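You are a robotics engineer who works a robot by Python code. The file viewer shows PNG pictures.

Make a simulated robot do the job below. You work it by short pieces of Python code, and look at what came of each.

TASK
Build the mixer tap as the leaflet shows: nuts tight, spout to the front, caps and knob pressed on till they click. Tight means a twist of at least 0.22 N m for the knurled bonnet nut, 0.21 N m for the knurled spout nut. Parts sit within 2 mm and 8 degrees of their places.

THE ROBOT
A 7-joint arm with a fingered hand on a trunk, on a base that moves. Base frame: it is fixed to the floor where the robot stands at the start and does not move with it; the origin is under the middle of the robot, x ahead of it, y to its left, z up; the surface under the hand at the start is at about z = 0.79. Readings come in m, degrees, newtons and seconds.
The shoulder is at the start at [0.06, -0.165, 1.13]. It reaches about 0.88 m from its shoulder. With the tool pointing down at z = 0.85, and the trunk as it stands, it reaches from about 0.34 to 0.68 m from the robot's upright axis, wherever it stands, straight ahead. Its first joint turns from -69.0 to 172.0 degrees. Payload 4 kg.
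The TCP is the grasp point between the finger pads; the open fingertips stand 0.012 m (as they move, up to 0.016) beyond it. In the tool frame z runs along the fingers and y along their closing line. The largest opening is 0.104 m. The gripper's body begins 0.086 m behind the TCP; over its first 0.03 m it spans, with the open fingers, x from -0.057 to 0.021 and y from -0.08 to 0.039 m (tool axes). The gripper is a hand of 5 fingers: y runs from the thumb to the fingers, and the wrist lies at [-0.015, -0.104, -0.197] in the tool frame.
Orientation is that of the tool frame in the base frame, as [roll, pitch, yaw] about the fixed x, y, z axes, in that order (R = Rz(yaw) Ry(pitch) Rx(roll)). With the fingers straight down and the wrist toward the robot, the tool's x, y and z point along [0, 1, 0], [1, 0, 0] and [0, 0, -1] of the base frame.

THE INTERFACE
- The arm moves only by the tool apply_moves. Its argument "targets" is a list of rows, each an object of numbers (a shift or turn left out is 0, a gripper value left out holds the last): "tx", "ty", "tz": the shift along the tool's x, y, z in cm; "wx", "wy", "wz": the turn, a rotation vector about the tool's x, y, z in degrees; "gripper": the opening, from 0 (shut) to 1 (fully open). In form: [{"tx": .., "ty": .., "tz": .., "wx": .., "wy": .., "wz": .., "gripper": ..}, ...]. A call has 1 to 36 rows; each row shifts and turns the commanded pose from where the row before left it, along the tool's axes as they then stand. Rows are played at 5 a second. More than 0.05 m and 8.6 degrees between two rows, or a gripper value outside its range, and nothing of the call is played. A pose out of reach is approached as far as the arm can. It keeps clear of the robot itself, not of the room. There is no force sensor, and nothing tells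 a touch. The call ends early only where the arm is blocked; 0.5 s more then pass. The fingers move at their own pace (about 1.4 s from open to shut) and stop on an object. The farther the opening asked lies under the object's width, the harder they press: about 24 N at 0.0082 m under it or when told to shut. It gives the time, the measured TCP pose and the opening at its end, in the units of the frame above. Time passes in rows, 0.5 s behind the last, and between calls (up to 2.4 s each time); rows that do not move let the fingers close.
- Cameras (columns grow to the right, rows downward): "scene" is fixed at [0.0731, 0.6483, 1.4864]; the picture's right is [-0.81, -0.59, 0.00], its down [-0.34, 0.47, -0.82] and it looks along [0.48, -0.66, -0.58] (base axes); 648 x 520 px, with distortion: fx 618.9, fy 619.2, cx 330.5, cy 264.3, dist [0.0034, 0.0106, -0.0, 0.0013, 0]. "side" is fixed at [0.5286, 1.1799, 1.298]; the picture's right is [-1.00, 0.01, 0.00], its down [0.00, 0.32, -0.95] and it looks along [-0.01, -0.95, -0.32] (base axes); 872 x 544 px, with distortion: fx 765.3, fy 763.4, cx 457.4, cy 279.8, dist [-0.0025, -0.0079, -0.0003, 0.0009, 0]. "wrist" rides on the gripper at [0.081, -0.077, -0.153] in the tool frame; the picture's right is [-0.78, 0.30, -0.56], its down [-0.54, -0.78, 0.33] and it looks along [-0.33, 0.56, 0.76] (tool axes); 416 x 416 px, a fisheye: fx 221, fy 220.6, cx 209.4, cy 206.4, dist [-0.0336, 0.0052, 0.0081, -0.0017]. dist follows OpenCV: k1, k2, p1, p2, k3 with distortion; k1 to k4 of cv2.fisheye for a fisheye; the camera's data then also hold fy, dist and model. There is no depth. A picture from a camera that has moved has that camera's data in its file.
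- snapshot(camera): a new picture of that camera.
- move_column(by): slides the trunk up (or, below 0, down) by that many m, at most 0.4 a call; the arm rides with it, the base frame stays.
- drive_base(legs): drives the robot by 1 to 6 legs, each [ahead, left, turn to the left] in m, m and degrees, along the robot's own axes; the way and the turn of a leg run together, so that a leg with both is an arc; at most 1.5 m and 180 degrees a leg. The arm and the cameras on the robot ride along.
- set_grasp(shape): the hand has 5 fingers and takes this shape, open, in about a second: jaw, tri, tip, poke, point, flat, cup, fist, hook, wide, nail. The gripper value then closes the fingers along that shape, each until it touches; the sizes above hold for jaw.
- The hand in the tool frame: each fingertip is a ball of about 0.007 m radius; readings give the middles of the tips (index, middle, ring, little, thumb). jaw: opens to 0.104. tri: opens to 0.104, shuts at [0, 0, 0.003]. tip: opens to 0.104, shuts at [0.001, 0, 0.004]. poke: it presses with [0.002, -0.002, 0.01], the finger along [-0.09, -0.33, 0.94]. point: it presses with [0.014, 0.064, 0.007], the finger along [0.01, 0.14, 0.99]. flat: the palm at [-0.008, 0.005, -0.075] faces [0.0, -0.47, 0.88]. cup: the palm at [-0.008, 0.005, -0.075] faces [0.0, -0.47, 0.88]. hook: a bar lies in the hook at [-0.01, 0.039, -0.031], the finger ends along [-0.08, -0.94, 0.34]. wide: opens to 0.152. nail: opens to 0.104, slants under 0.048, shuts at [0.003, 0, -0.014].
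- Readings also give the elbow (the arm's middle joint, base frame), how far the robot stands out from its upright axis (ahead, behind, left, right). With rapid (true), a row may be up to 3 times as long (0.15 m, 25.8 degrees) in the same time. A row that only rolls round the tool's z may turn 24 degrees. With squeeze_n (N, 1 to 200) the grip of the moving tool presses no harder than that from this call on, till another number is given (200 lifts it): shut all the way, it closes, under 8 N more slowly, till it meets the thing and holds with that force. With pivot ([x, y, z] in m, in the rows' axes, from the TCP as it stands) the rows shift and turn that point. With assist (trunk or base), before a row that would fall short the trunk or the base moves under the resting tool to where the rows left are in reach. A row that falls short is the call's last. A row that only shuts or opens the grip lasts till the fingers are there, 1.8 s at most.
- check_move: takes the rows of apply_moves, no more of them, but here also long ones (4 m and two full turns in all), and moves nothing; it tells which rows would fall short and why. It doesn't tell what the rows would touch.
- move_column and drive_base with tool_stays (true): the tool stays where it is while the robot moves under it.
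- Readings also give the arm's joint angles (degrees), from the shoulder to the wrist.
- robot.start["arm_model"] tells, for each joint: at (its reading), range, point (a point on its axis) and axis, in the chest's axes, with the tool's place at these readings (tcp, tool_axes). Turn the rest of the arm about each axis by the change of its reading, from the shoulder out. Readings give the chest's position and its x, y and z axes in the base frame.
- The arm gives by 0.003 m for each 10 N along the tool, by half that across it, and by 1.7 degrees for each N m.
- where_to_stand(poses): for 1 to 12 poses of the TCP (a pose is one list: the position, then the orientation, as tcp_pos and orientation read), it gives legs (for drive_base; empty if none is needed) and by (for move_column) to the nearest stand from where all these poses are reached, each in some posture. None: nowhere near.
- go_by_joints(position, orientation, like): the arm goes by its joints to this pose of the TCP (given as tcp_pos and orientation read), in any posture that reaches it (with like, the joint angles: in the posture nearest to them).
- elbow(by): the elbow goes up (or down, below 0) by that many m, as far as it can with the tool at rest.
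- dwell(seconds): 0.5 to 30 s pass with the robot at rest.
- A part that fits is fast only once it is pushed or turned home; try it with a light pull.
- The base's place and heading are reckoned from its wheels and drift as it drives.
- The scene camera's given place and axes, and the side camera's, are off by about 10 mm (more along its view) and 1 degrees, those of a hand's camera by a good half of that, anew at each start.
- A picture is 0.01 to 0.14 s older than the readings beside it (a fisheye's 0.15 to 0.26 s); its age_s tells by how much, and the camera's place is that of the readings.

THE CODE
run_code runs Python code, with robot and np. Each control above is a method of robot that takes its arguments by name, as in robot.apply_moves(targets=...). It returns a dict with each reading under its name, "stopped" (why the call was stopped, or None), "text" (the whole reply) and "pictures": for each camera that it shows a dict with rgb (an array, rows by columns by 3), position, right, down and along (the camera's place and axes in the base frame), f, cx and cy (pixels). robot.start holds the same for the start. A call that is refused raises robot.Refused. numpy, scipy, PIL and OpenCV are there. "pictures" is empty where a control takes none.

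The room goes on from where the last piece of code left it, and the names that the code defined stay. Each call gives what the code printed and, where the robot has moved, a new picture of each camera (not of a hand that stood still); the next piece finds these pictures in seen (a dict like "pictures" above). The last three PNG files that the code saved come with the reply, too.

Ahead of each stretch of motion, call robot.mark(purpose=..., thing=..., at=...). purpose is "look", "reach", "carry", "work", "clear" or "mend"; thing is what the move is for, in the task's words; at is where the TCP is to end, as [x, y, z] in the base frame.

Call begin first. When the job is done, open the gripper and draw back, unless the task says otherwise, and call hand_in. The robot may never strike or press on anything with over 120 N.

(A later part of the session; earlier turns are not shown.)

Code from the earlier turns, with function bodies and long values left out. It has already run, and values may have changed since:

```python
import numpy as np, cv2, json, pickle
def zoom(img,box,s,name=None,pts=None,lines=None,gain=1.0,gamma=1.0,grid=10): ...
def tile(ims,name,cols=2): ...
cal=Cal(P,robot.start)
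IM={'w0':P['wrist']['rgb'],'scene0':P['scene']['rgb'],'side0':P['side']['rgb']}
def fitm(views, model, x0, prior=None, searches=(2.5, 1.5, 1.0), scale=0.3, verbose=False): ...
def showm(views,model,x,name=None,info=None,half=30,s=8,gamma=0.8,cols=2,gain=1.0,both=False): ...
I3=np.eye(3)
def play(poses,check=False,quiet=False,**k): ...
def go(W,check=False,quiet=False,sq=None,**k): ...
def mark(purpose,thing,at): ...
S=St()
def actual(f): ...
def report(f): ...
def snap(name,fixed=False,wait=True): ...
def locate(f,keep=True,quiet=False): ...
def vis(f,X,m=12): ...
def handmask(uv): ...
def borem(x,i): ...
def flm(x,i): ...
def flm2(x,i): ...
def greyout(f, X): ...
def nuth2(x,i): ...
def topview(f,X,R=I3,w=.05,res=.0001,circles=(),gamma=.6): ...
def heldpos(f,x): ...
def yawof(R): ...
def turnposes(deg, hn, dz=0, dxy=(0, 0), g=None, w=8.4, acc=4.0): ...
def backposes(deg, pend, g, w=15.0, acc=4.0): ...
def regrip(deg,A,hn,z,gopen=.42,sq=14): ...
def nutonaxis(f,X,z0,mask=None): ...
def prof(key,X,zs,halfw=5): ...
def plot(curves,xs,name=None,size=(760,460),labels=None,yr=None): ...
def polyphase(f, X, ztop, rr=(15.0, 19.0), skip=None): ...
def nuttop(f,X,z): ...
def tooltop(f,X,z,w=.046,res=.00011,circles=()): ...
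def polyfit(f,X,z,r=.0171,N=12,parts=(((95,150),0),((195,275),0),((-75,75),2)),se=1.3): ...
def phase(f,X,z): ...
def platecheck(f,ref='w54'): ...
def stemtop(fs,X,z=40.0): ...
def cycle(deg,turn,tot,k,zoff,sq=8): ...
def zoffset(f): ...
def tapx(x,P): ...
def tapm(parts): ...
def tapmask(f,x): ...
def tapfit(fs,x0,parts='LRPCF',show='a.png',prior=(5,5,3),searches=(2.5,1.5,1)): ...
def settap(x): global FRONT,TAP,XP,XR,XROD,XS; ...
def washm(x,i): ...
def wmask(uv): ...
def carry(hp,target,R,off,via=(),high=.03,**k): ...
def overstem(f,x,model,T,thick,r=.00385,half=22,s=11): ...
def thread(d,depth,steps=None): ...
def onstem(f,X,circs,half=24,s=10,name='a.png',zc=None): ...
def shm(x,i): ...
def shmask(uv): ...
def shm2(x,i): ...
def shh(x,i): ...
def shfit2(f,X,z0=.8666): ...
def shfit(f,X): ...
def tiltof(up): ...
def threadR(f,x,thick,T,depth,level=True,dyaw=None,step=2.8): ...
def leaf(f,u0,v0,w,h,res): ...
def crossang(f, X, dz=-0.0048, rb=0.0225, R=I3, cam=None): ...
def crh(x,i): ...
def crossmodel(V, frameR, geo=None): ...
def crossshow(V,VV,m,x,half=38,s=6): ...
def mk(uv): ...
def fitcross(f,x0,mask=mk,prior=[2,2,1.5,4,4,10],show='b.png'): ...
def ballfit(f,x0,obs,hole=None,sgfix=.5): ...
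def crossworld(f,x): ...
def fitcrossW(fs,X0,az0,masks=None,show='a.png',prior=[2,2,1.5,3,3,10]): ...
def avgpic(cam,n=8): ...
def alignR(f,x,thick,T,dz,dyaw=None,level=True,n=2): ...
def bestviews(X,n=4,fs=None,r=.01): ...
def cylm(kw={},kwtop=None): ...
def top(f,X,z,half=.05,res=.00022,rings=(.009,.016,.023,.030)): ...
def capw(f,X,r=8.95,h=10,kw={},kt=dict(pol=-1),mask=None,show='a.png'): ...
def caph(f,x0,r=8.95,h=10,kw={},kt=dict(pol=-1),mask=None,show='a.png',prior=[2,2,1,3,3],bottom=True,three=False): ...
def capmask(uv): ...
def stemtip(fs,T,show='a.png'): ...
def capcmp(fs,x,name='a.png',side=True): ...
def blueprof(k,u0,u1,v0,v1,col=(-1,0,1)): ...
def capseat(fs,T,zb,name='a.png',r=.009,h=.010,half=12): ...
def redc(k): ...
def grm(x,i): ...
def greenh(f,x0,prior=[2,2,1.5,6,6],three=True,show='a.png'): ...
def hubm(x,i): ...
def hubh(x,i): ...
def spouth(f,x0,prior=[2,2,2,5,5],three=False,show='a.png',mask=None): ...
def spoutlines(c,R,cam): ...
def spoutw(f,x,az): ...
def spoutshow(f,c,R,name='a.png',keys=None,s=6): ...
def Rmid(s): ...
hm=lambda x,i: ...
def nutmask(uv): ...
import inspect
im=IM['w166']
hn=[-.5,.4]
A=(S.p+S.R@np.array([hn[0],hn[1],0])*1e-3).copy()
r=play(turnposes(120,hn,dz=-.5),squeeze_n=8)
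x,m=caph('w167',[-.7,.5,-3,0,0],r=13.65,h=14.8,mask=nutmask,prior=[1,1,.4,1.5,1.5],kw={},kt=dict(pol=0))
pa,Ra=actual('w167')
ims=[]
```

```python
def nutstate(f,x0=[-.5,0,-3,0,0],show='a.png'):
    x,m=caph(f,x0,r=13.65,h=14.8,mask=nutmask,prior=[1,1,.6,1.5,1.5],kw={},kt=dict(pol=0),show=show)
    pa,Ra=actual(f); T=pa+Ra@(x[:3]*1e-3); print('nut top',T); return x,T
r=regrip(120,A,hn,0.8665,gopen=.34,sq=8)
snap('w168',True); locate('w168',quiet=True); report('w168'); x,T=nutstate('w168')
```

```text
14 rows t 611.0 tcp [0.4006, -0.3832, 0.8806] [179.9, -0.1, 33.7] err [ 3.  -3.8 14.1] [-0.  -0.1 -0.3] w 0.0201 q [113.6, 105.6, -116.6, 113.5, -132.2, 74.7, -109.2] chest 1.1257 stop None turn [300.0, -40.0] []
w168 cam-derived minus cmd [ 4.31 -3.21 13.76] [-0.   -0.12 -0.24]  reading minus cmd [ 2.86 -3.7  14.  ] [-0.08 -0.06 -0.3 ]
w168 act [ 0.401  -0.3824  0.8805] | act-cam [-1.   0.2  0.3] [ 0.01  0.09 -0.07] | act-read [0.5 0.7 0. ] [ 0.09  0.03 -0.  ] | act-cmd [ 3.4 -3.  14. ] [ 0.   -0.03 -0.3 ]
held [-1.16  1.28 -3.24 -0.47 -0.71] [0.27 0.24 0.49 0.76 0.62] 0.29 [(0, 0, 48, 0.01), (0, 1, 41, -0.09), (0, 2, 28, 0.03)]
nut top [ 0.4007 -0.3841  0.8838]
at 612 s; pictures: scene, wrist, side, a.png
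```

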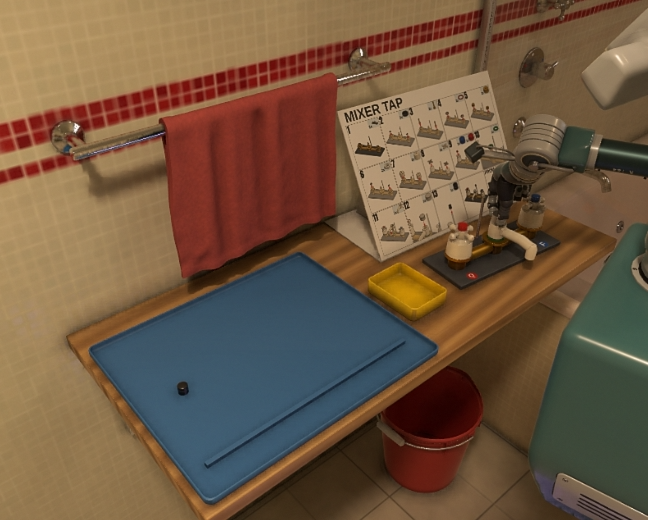

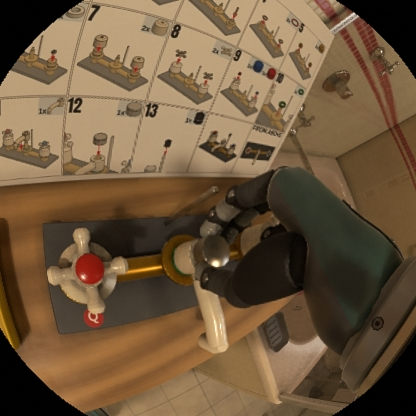

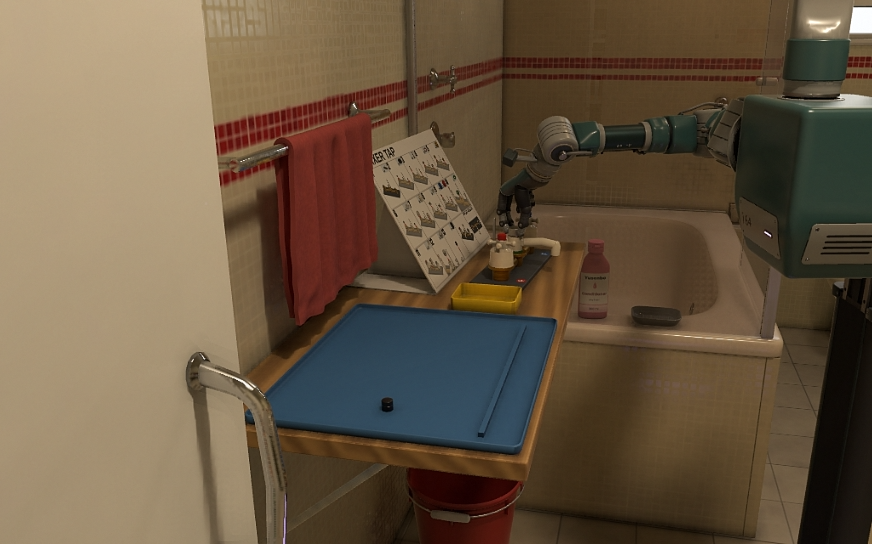

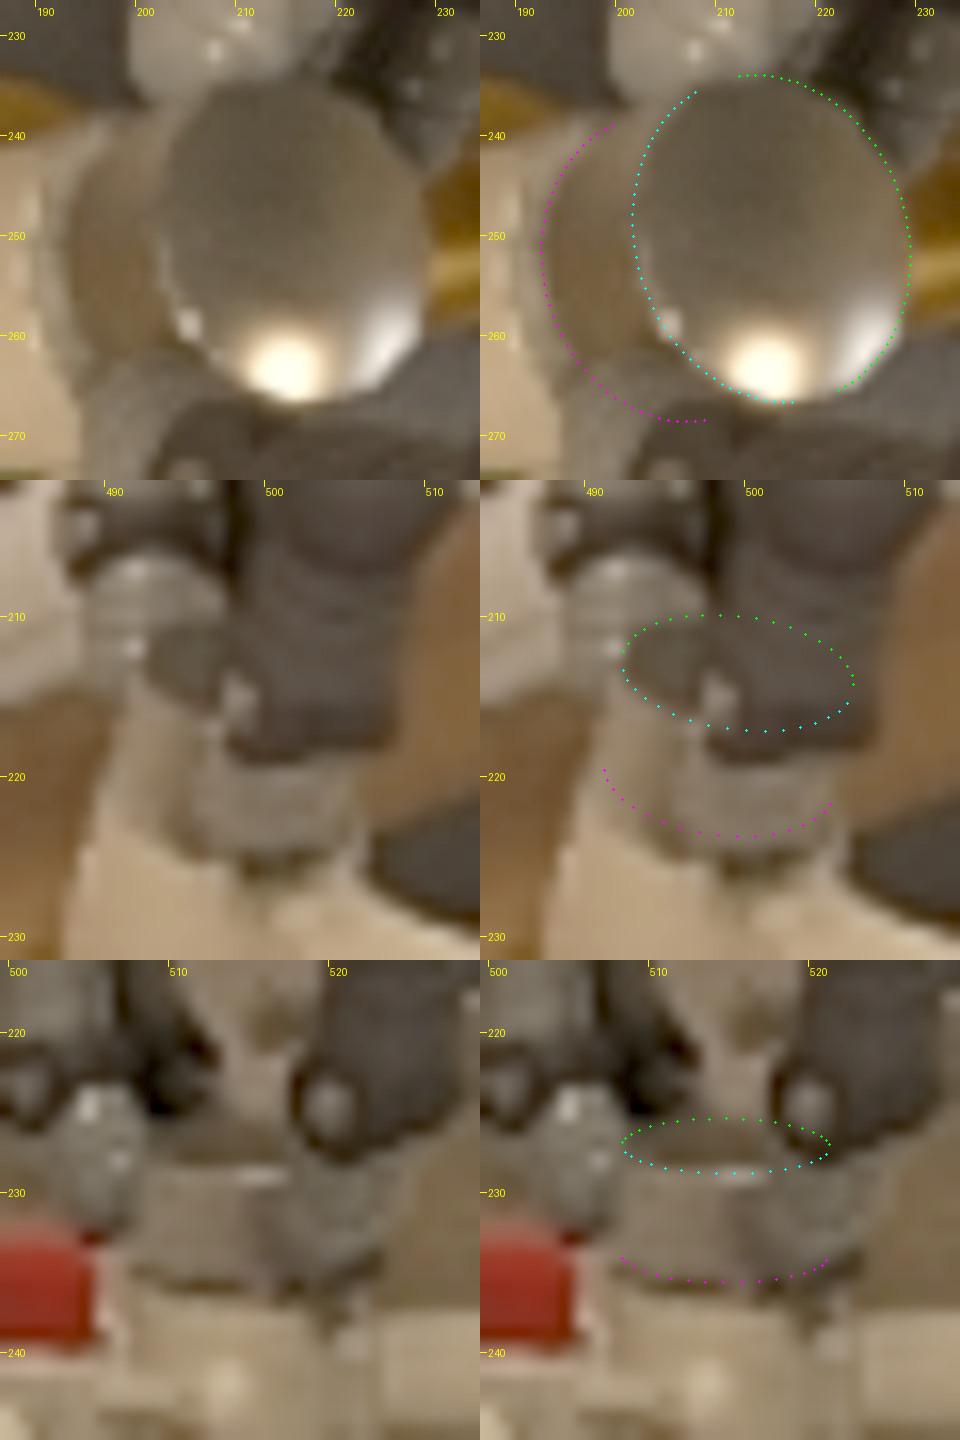

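```python
r=play(turnposes(120,hn,dz=-.5),squeeze_n=8)
snap('w169',True); locate('w169',quiet=True); report('w169'); x,T=nutstate('w169',show=None)
def spoutcheck(f,ref='w166',name='b.png'):
    tile([zoom(IM['side'+k],(495,215,565,262),9,gamma=.7) for k in (ref,f)]+[zoom(IM['scene'+k],(475,205,545,265),9,gamma=.7) for k in (ref,f)],name,2)
    a=IM['scene'+ref][236:264,518:540].astype(np.float32).mean(2); b=IM['scene'+f][236:264,518:540].astype(np.float32).mean(2)
    M=np.eye(2,3,dtype=np.float32)
    try: cc,M=cv2.findTransformECC(a,b,M,cv2.MOTION_TRANSLATION,(3,50,1e-4),None,1); print('spout tip shift px',M[:,2].round(2),round(cc,3)); return np.hypot(*M[:,2])
    except Exception as e: print('ecc fail'); return 9
d=spoutcheck('w169')
if d<.7:
    r=regrip(120,A,hn,0.866,gopen=.34,sq=8)
    r=play(turnposes(120,hn,dz=-.5),squeeze_n=8)
    snap('w170',True); locate('w170',quiet=True); report('w170'); x,T=nutstate('w170'); d=spoutcheck('w170')
```

```text
16 rows t 615.2 tcp [0.4014, -0.3836, 0.8802] [179.7, 0.1, -86.3] err [ 3.5 -3.1 14.2] [ 0.1  0.3 -0.3] w 0.0198 q [104.1, 72.5, -118.8, 71.0, -85.8, 113.9, -7.8] chest 1.1291 stop None turn [180.0, -160.0] []
w169 cam-derived minus cmd [ 1.98 -2.84 13.75] [ 0.14  0.25 -0.27]  reading minus cmd [ 3.42 -2.92 14.3 ] [ 0.18  0.31 -0.3 ]
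w169 act [ 0.4011 -0.3846  0.8799] | act-cam [ 1.3 -1.2  0.1] [ 0.16 -0.06  0.15] | act-read [-0.2 -1.2 -0.4] [ 0.12 -0.13  0.18] | act-cmd [ 3.3 -4.1 13.9] [ 0.3   0.19 -0.12]
held [-0.11  0.37 -3.93  1.39  0.89] [0.33 0.31 0.62 0.94 0.59] 0.23 [(0, 0, 47, 0.02), (0, 1, 37, -0.03), (0, 2, 25, 0.11)]
nut top [ 0.4008 -0.3845  0.8838]
spout tip shift px [-0.01 -0.01] 0.999
14 rows t 621.0 tcp [0.4005, -0.3816, 0.8804] [179.8, 0.0, 33.9] err [ 2.9 -2.2 14.4] [-0.2 -0.1 -0.1] w 0.0207 q [110.5, 105.1, -114.6, 113.4, -131.9, 73.7, -108.6] chest 1.128 stop None turn [300.0, -40.0] []
16 rows t 624.7 tcp [0.4015, -0.3845, 0.8796] [179.9, -0.1, -86.2] err [ 3.6 -4.  14.1] [-0.1  0.1 -0.2] w 0.0203 q [101.2, 72.9, -114.6, 71.1, -87.3, 114.5, -7.7] chest 1.1292 stop None turn [180.0, -160.0] []
w170 cam-derived minus cmd [ 3.81 -4.   14.98] [-0.02 -0.14  0.03]  reading minus cmd [ 3.72 -4.02 14.5 ] [-0.11  0.09 -0.1 ]
w170 act [ 0.4019 -0.3844  0.8798] | act-cam [ 0.2  0.1 -0.7] [0.14 0.03 0.01] | act-read [ 0.3  0.1 -0.2] [ 0.23 -0.2   0.14] | act-cmd [ 4.  -3.9 14.3] [ 0.12 -0.11  0.04]
held [-0.27  1.1  -3.08 -0.47  0.24] [0.26 0.24 0.48 0.8  0.57] 0.22 [(0, 0, 48, 0.02), (0, 1, 38, -0.04), (0, 2, 27, 0.01)]
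nut top [ 0.4007 -0.3842  0.8829]
spout tip shift px [-0.02 -0.  ] 0.999
at 625 s; pictures: scene, wrist, side, a.png, b.png
```

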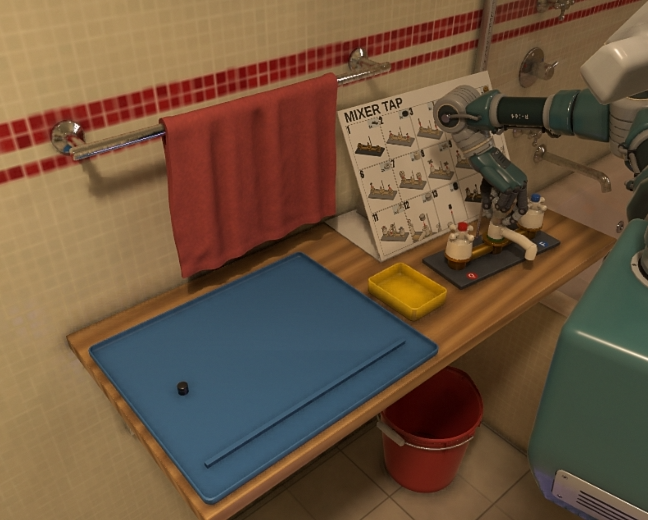

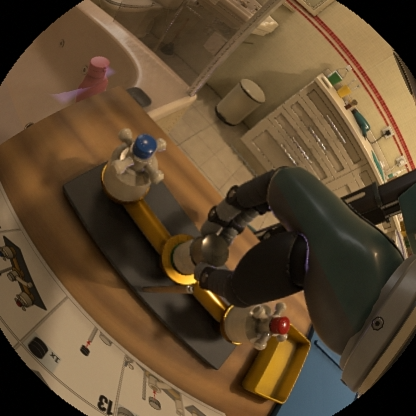

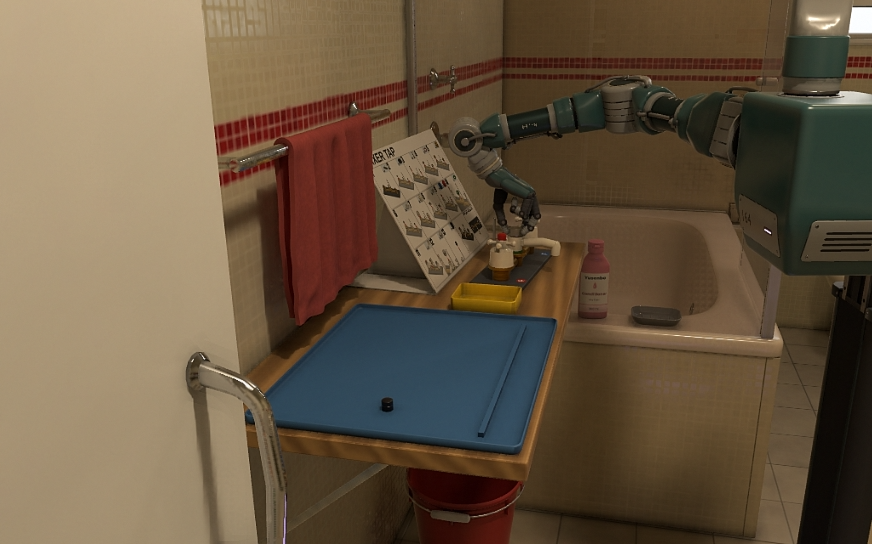

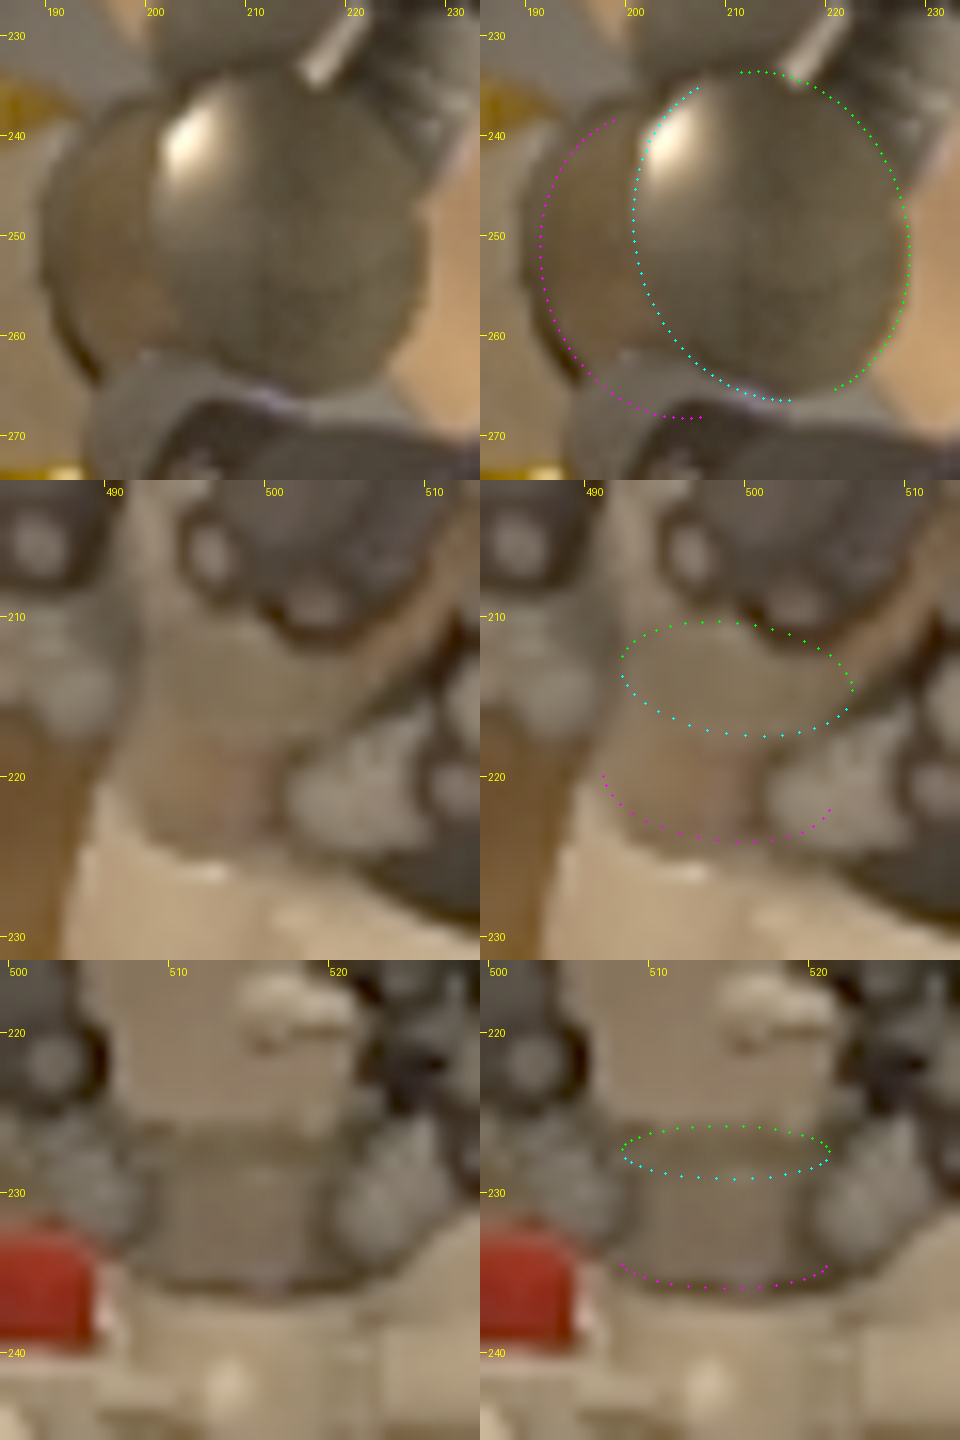

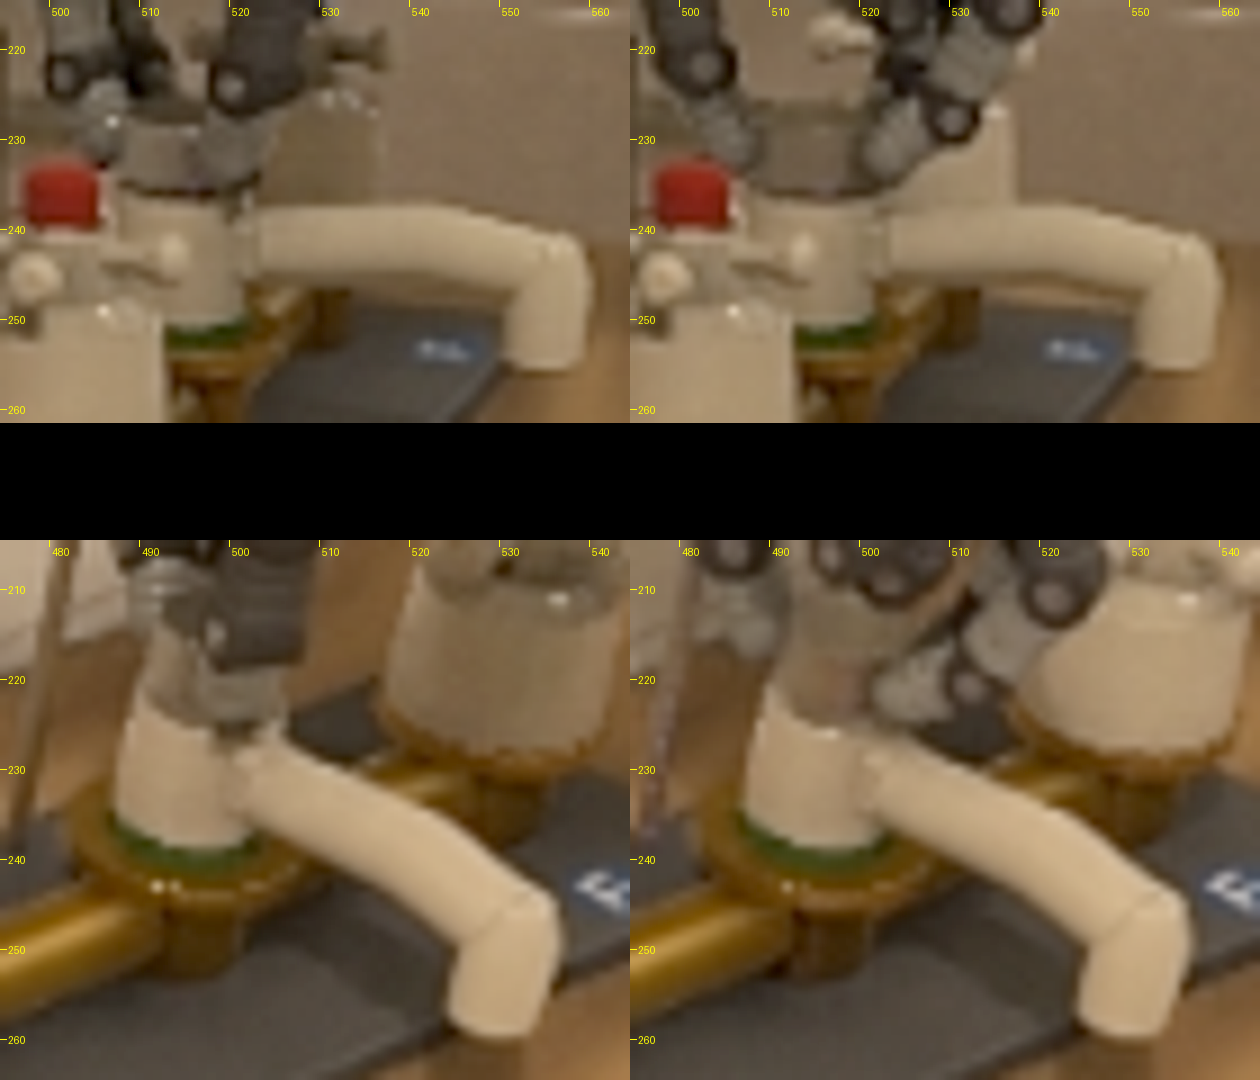

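```python
def stroke(name,z,sq=8,show=None,deg=120):
    r=regrip(deg,A,hn,z,gopen=.34,sq=sq); y0=r['orientation'][2]
    r=play(turnposes(deg,hn,dz=-.5*deg/120),squeeze_n=sq); print('tips',r['fingertips'][0],r['fingertips'][1],r['fingertips'][4])
    snap(name,True); locate(name,quiet=True); report(name); x,T=nutstate(name,show=show); d=spoutcheck(name)
    return r,x,T,d
r,x,T,d=stroke('w171',0.8655)
if d<.5 and abs(r['orientation'][2]+86)<.6: r,x,T,d=stroke('w172',0.865,show='a.png')
```

```text
14 rows t 630.1 tcp [0.4014, -0.3822, 0.8797] [179.9, 0.3, 33.9] err [ 3.8 -2.8 14.2] [-0.3  0.2 -0.1] w 0.0183 q [113.2, 105.2, -117.0, 113.2, -132.4, 74.2, -109.0] chest 1.1303 stop None turn [300.0, -40.0] []
16 rows t 633.7 tcp [0.4009, -0.3845, 0.8803] [179.6, 0.0, -86.3] err [ 3.  -4.  15.3] [-0.   0.4 -0.3] w 0.0173 q [102.5, 72.5, -116.4, 70.7, -86.7, 114.5, -7.9] chest 1.1283 stop None turn [180.0, -160.0] []
tips [0.0083, 0.0164, 0.0035] [-0.0089, 0.0184, 0.0039] [-0.0009, -0.0175, 0.0032]
w171 cam-derived minus cmd [ 3.73 -5.99 15.36] [-0.05  0.29 -0.18]  reading minus cmd [ 3.02 -4.02 15.3 ] [-0.03  0.4  -0.3 ]
w171 act [ 0.4019 -0.3856  0.8801] | act-cam [ 0.3  0.9 -0.2] [ 0.17 -0.06  0.02] | act-read [ 1.  -1.1 -0.2] [ 0.14 -0.16  0.14] | act-cmd [ 4.  -5.1 15.1] [ 0.11  0.24 -0.16]
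held [ 2.43 -2.8  -9.49 -1.32  6.85] [0.34 0.33 0.69 1.01 0.55] 0.37 [(0, 0, 50, -0.07), (0, 1, 27, -0.07), (0, 2, 34, 0.11)]
nut top [ 0.4049 -0.3879  0.8896]
spout tip shift px [ 0.   -0.03] 0.999
14 rows t 639.3 tcp [0.4005, -0.3841, 0.8794] [179.9, 0.0, 33.9] err [ 2.9 -4.7 14.4] [-0.1 -0.1 -0.1] w 0.0186 q [114.4, 105.6, -118.0, 113.1, -132.6, 74.0, -109.3] chest 1.1311 stop None turn [300.0, -40.0] []
16 rows t 643.1 tcp [0.4012, -0.3851, 0.8809] [179.9, 0.1, -86.1] err [ 3.3 -4.6 16.4] [ 0.1  0.1 -0.1] w 0.0176 q [104.5, 72.3, -119.0, 70.8, -86.0, 113.9, -8.2] chest 1.127 stop None turn [180.0, -160.0] []
tips [0.0083, 0.0164, 0.0035] [-0.0084, 0.0176, 0.0041] [-0.0001, -0.0186, 0.0028]
w172 cam-derived minus cmd [ 3.38 -3.88 15.64] [0.01 0.15 0.07]  reading minus cmd [ 3.32 -4.62 16.4 ] [ 0.09  0.11 -0.1 ]
w172 act [ 0.4017 -0.3854  0.88  ] | act-cam [ 0.5 -1.  -0.1] [ 0.19 -0.03  0.06] | act-read [ 0.5 -0.3 -0.9] [0.11 0.02 0.22] | act-cmd [ 3.9 -4.9 15.5] [0.2  0.13 0.12]
held [ 2.89 -3.32 -9.94  0.54  6.52] [0.38 0.42 0.84 0.99 0.67] 0.35 [(0, 0, 48, -0.08), (0, 1, 31, -0.01), (0, 2, 33, 0.13)]
nut top [ 0.4053 -0.3881  0.8899]
spout tip shift px [ 0.01 -0.03] 0.999
at 644 s; pictures: scene, wrist, side, a.png, b.png
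```

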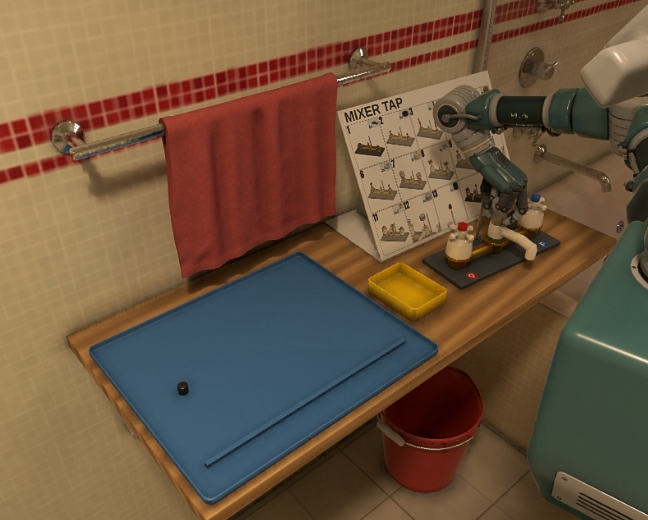

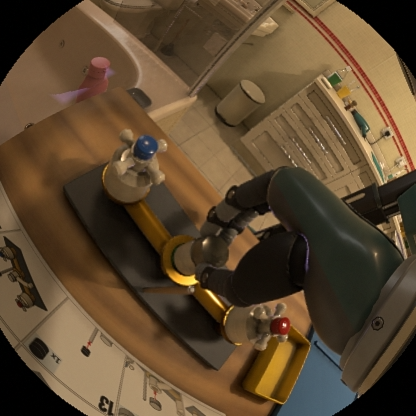

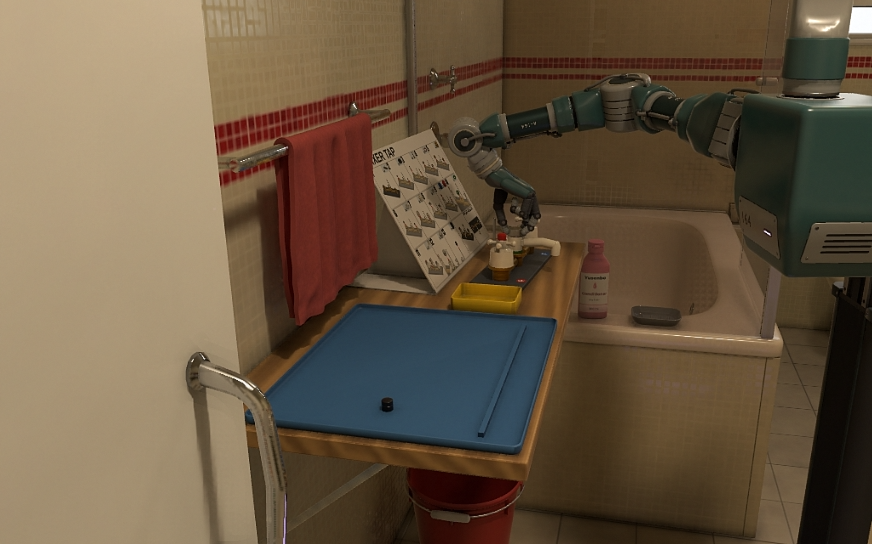

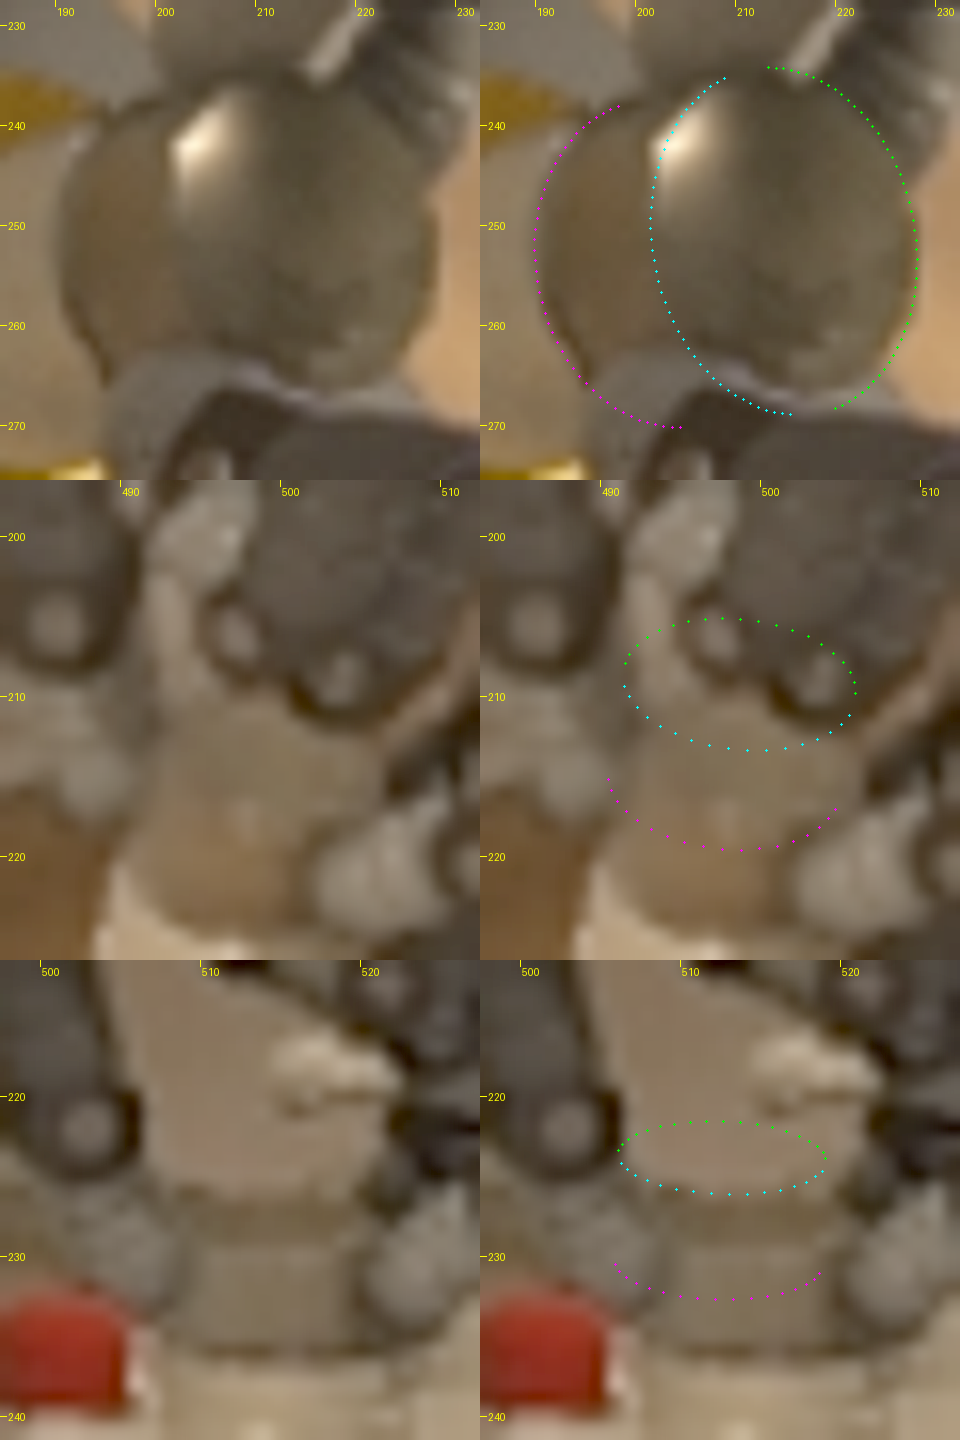

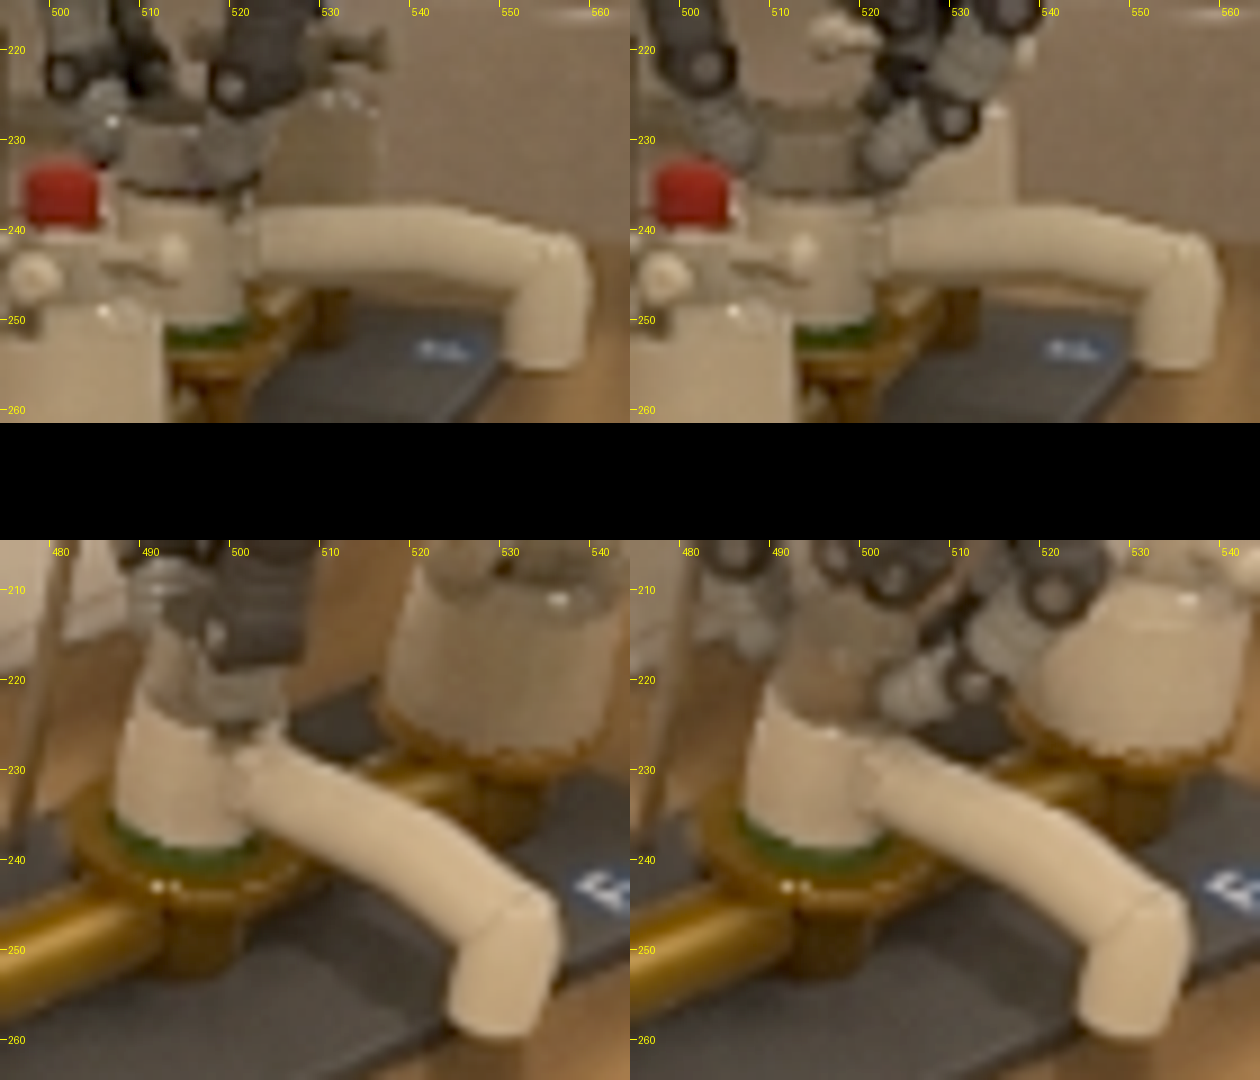

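```python
def nutz(f,z0=.883,show=None):
    def m(x,i):
        c=np.array(x[:3])*1e-3; R=I3
        return c,R,[dict(r=.01365,z=0,a=(95,265)),dict(r=.01365,z=0,a=(-75,75),pol=0)]
    V=[(IM[f],cal.cam(f),nutmask)]
    x,inf=fitm(V,m,[400.75,-384.2,z0*1e3],prior=[.25,.25,3],searches=(2,1.2,1)); print(f,x.round(2),inf['sd'].round(2),round(inf['rms'],2),inf['per'])
    return x,showm(V,m,x,half=24,s=7,gamma=.6,both=True)
ims=[]
for f in ['w166','w167','w168','w169','w170','w171','w172']:
    x,im=nutz(f); ims+=im
tile(ims,'a.png',4)
# side-view profiles
for f in ['w167','w169','w170','w171','w172']:
    a=IM['side'+f][221:240,511:518].astype(float).mean((1,2)); print(f,a.round(0))
tile([zoom(IM['side'+k],(503,219,527,243),16,gamma=.7) for k in ['w167','w169','w170','w171','w172']],'b.png',3)
```

```text
w166 [ 400.75 -384.2   884.33] [0.12 0.28 0.38] 0.34 [(0, 0, 48, 0.0), (0, 1, 41, -0.04)]
w167 [ 400.83 -384.14  883.64] [0.24 0.22 0.41] 0.26 [(0, 0, 46, 0.02), (0, 1, 26, 0.03)]
w168 [ 400.73 -384.16  883.85] [0.12 0.29 0.39] 0.35 [(0, 0, 48, 0.01), (0, 1, 41, 0.03)]
w169 [ 400.6  -384.21  883.22] [0.25 0.23 0.41] 0.22 [(0, 0, 46, -0.03), (0, 1, 36, -0.08)]
w170 [ 400.68 -384.19  882.84] [0.21 0.21 0.38] 0.21 [(0, 0, 46, 0.01), (0, 1, 38, -0.03)]
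w171 [ 400.75 -384.08  882.62] [0.25 0.24 0.43] 0.36 [(0, 0, 46, -0.01), (0, 1, 36, -0.1)]
w172 [ 400.76 -384.18  882.13] [0.23 0.22 0.38] 0.28 [(0, 0, 46, 0.02), (0, 1, 33, -0.0)]
w167 [ 68.  78.  78.  79.  73.  54.  50.  51.  65.  61.  60.  59.  59.  59.  55.  34.  75. 108. 102.]
w169 [ 67.  77.  77.  80.  77.  55.  46.  47.  62.  62.  63.  60.  59.  60.  58.  38.  71. 108. 105.]
w170 [ 68.  77.  77.  79.  79.  60.  49.  51.  60.  60.  60.  59.  58.  59.  60.  41.  69. 109. 105.]
w171 [ 68.  78.  77.  78.  81.  61.  50.  50.  53.  60.  57.  56.  55.  55.  55.  37.  73. 108. 103.]
w172 [ 68.  78.  78.  79.  80.  65.  50.  50.  54.  70.  66.  64.  63.  63.  60.  45.  77. 108. 104.]
at 644 s; pictures: a.png, b.png
```

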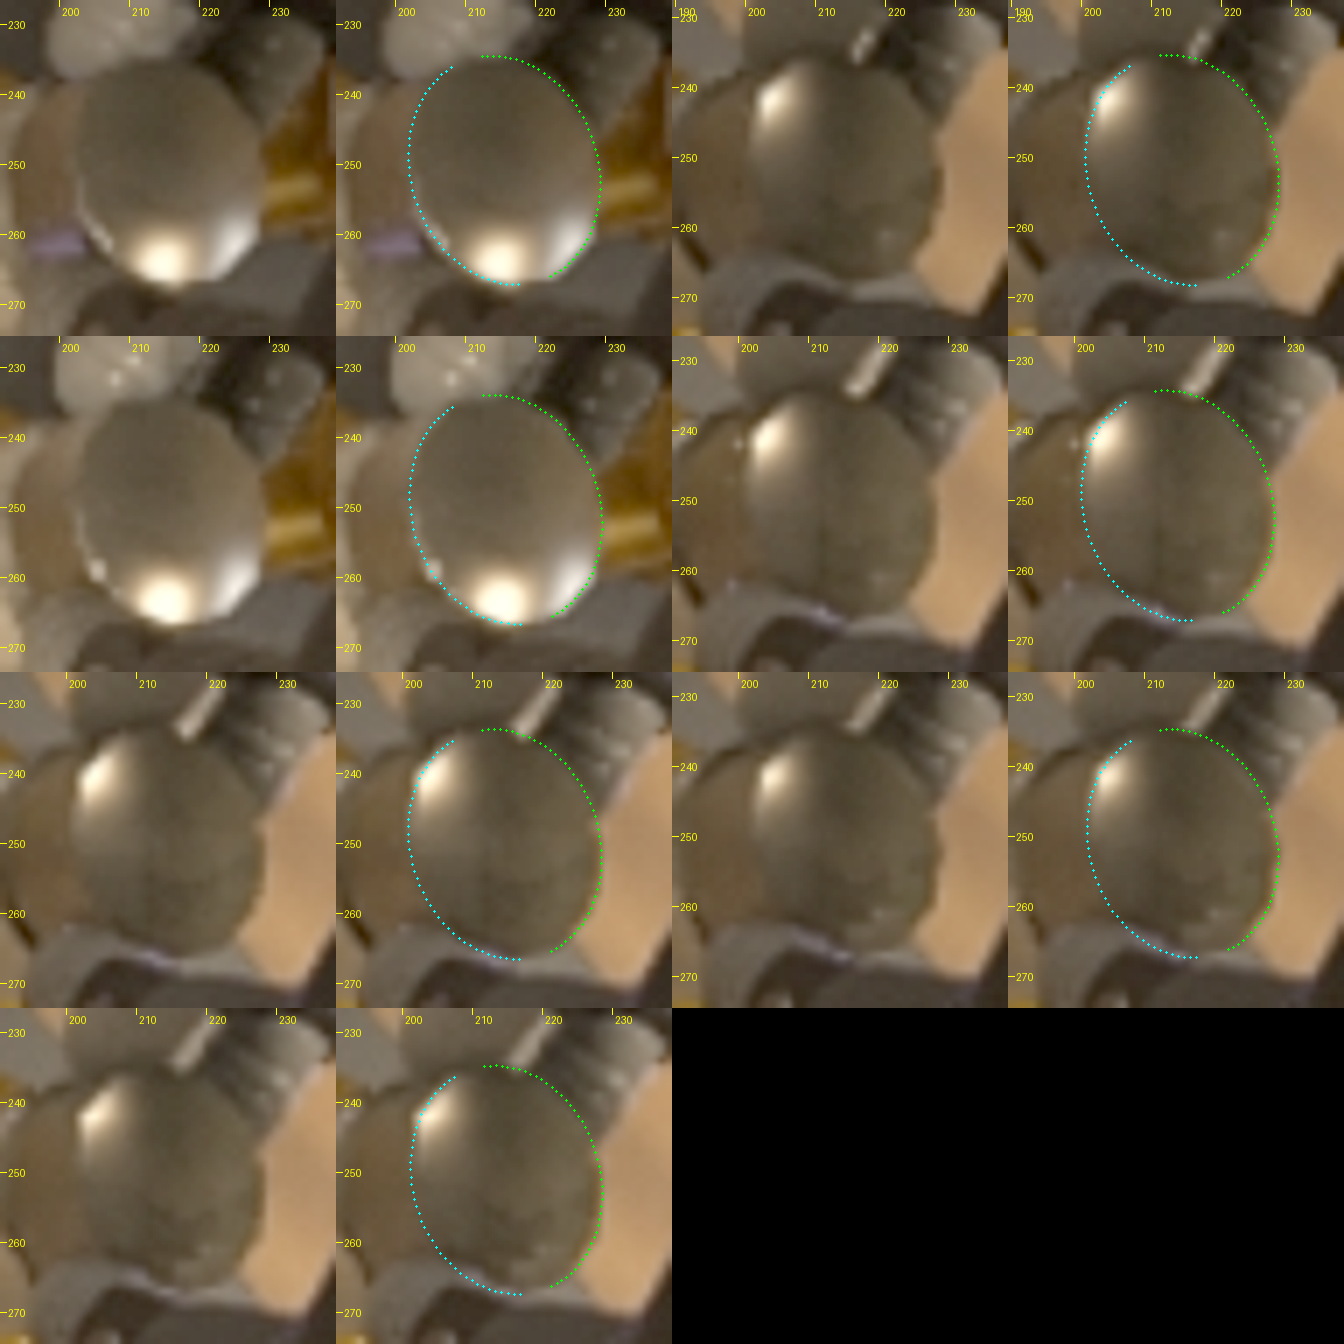

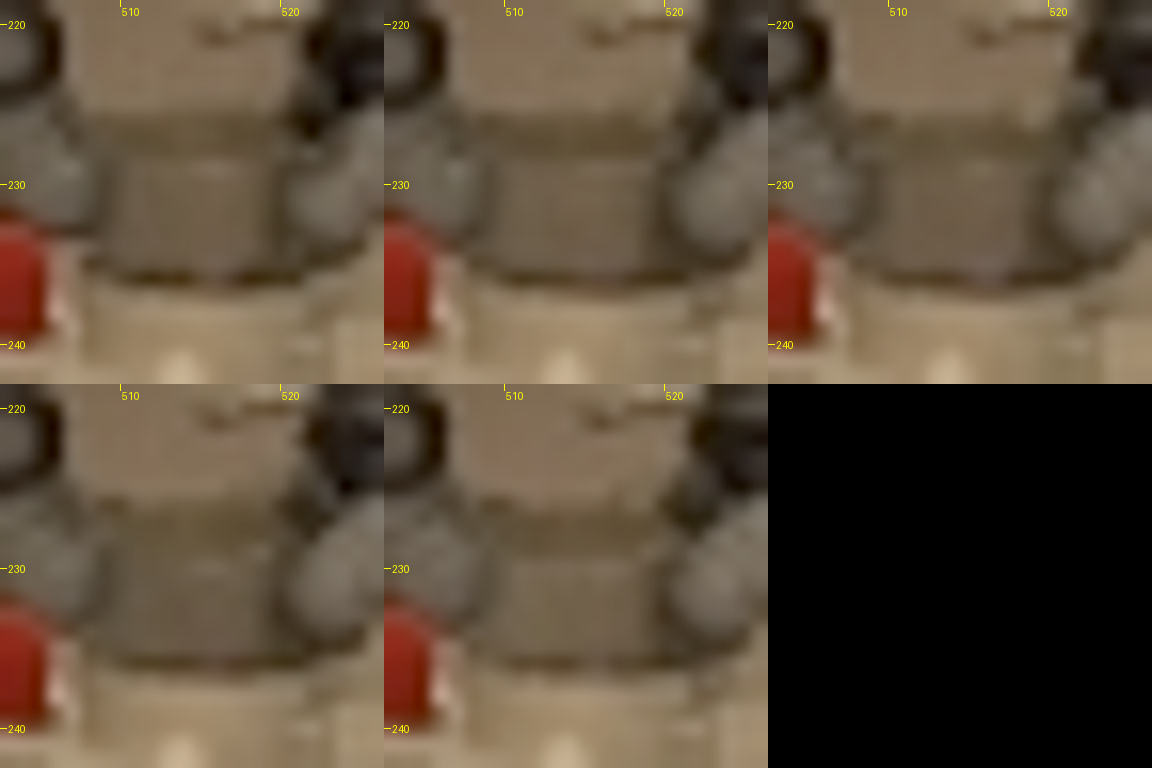

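```python
def stroke(name,z,sq=8,deg=120,z0=.882,dz=-.35):
    r=regrip(deg,A,hn,z,gopen=.34,sq=sq); print('tips0',r['fingertips'][0],r['fingertips'][1],r['fingertips'][4])
    r=play(turnposes(deg,hn,dz=dz*deg/120),squeeze_n=sq); print('tips1',r['fingertips'][0],r['fingertips'][1],r['fingertips'][4])
    snap(name,True); locate(name,quiet=True); report(name); x,im=nutz(name,z0); tile(im,'a.png',2); d=spoutcheck(name)
    return r,x,d
r,x,d=stroke('w173',0.865)
for f in ['w167','w169','w170','w171','w172','w173']:
    print(f,np.round(polyfit(f,np.array([.40075,-.3842,0]),{'w167':883.6,'w169':883.2,'w170':882.85,'w171':882.5,'w172':882.1,'w173':881.8}[f],r=.01365,parts=(((95,265),0),((-75,75),0))),2))
```

```text
14 rows t 649.1 tcp [0.401, -0.3831, 0.8806] [180.0, 0.1, 33.8] err [ 3.4 -3.7 15.6] [-0.1  0.1 -0.2] w 0.0222 q [115.1, 105.4, -118.5, 113.0, -132.4, 74.5, -109.5] chest 1.1308 stop None turn [300.0, -40.0] []
tips0 [0.0074, 0.016, 0.0043] [-0.0088, 0.0177, 0.0041] [-0.0002, -0.019, 0.0025]
16 rows t 652.8 tcp [0.4011, -0.385, 0.8802] [179.7, 0.1, -86.2] err [ 3.2 -4.5 15.5] [ 0.1  0.3 -0.2] w 0.0207 q [104.1, 72.3, -118.6, 70.7, -86.0, 114.1, -8.0] chest 1.1292 stop None turn [180.0, -160.0] []
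tips1 [0.0088, 0.0151, 0.0043] [-0.0085, 0.0163, 0.0038] [-0.0002, -0.019, 0.0025]
w173 cam-derived minus cmd [ 3.56 -4.89 16.15] [ 0.12  0.31 -0.07]  reading minus cmd [ 3.22 -4.42 15.65] [ 0.08  0.31 -0.1 ]
w173 act [ 0.4013 -0.386   0.8803] | act-cam [-0.1 -0.6 -0.5] [ 0.12 -0.05  0.04] | act-read [ 0.2 -1.1  0. ] [ 0.16 -0.05  0.07] | act-cmd [ 3.4 -5.5 15.7] [ 0.24  0.25 -0.03]
w173 [ 400.78 -384.18  881.88] [0.22 0.21 0.37] 0.19 [(0, 0, 47, -0.03), (0, 1, 31, 0.06)]
spout tip shift px [-0.62  0.24] 0.993
w167 [ 23.6    0.15   0.19 143.  ]
w169 [ 25.75   0.02   0.18 152.  ]
w170 [ 25.29   0.15   0.15 147.  ]
w171 [ 24.77   0.15   0.21 144.  ]
w172 [  1.99   0.12   0.17 144.  ]
w173 [  9.4    0.14   0.17 150.  ]
at 653 s; pictures: scene, wrist, side, a.png, b.png
```

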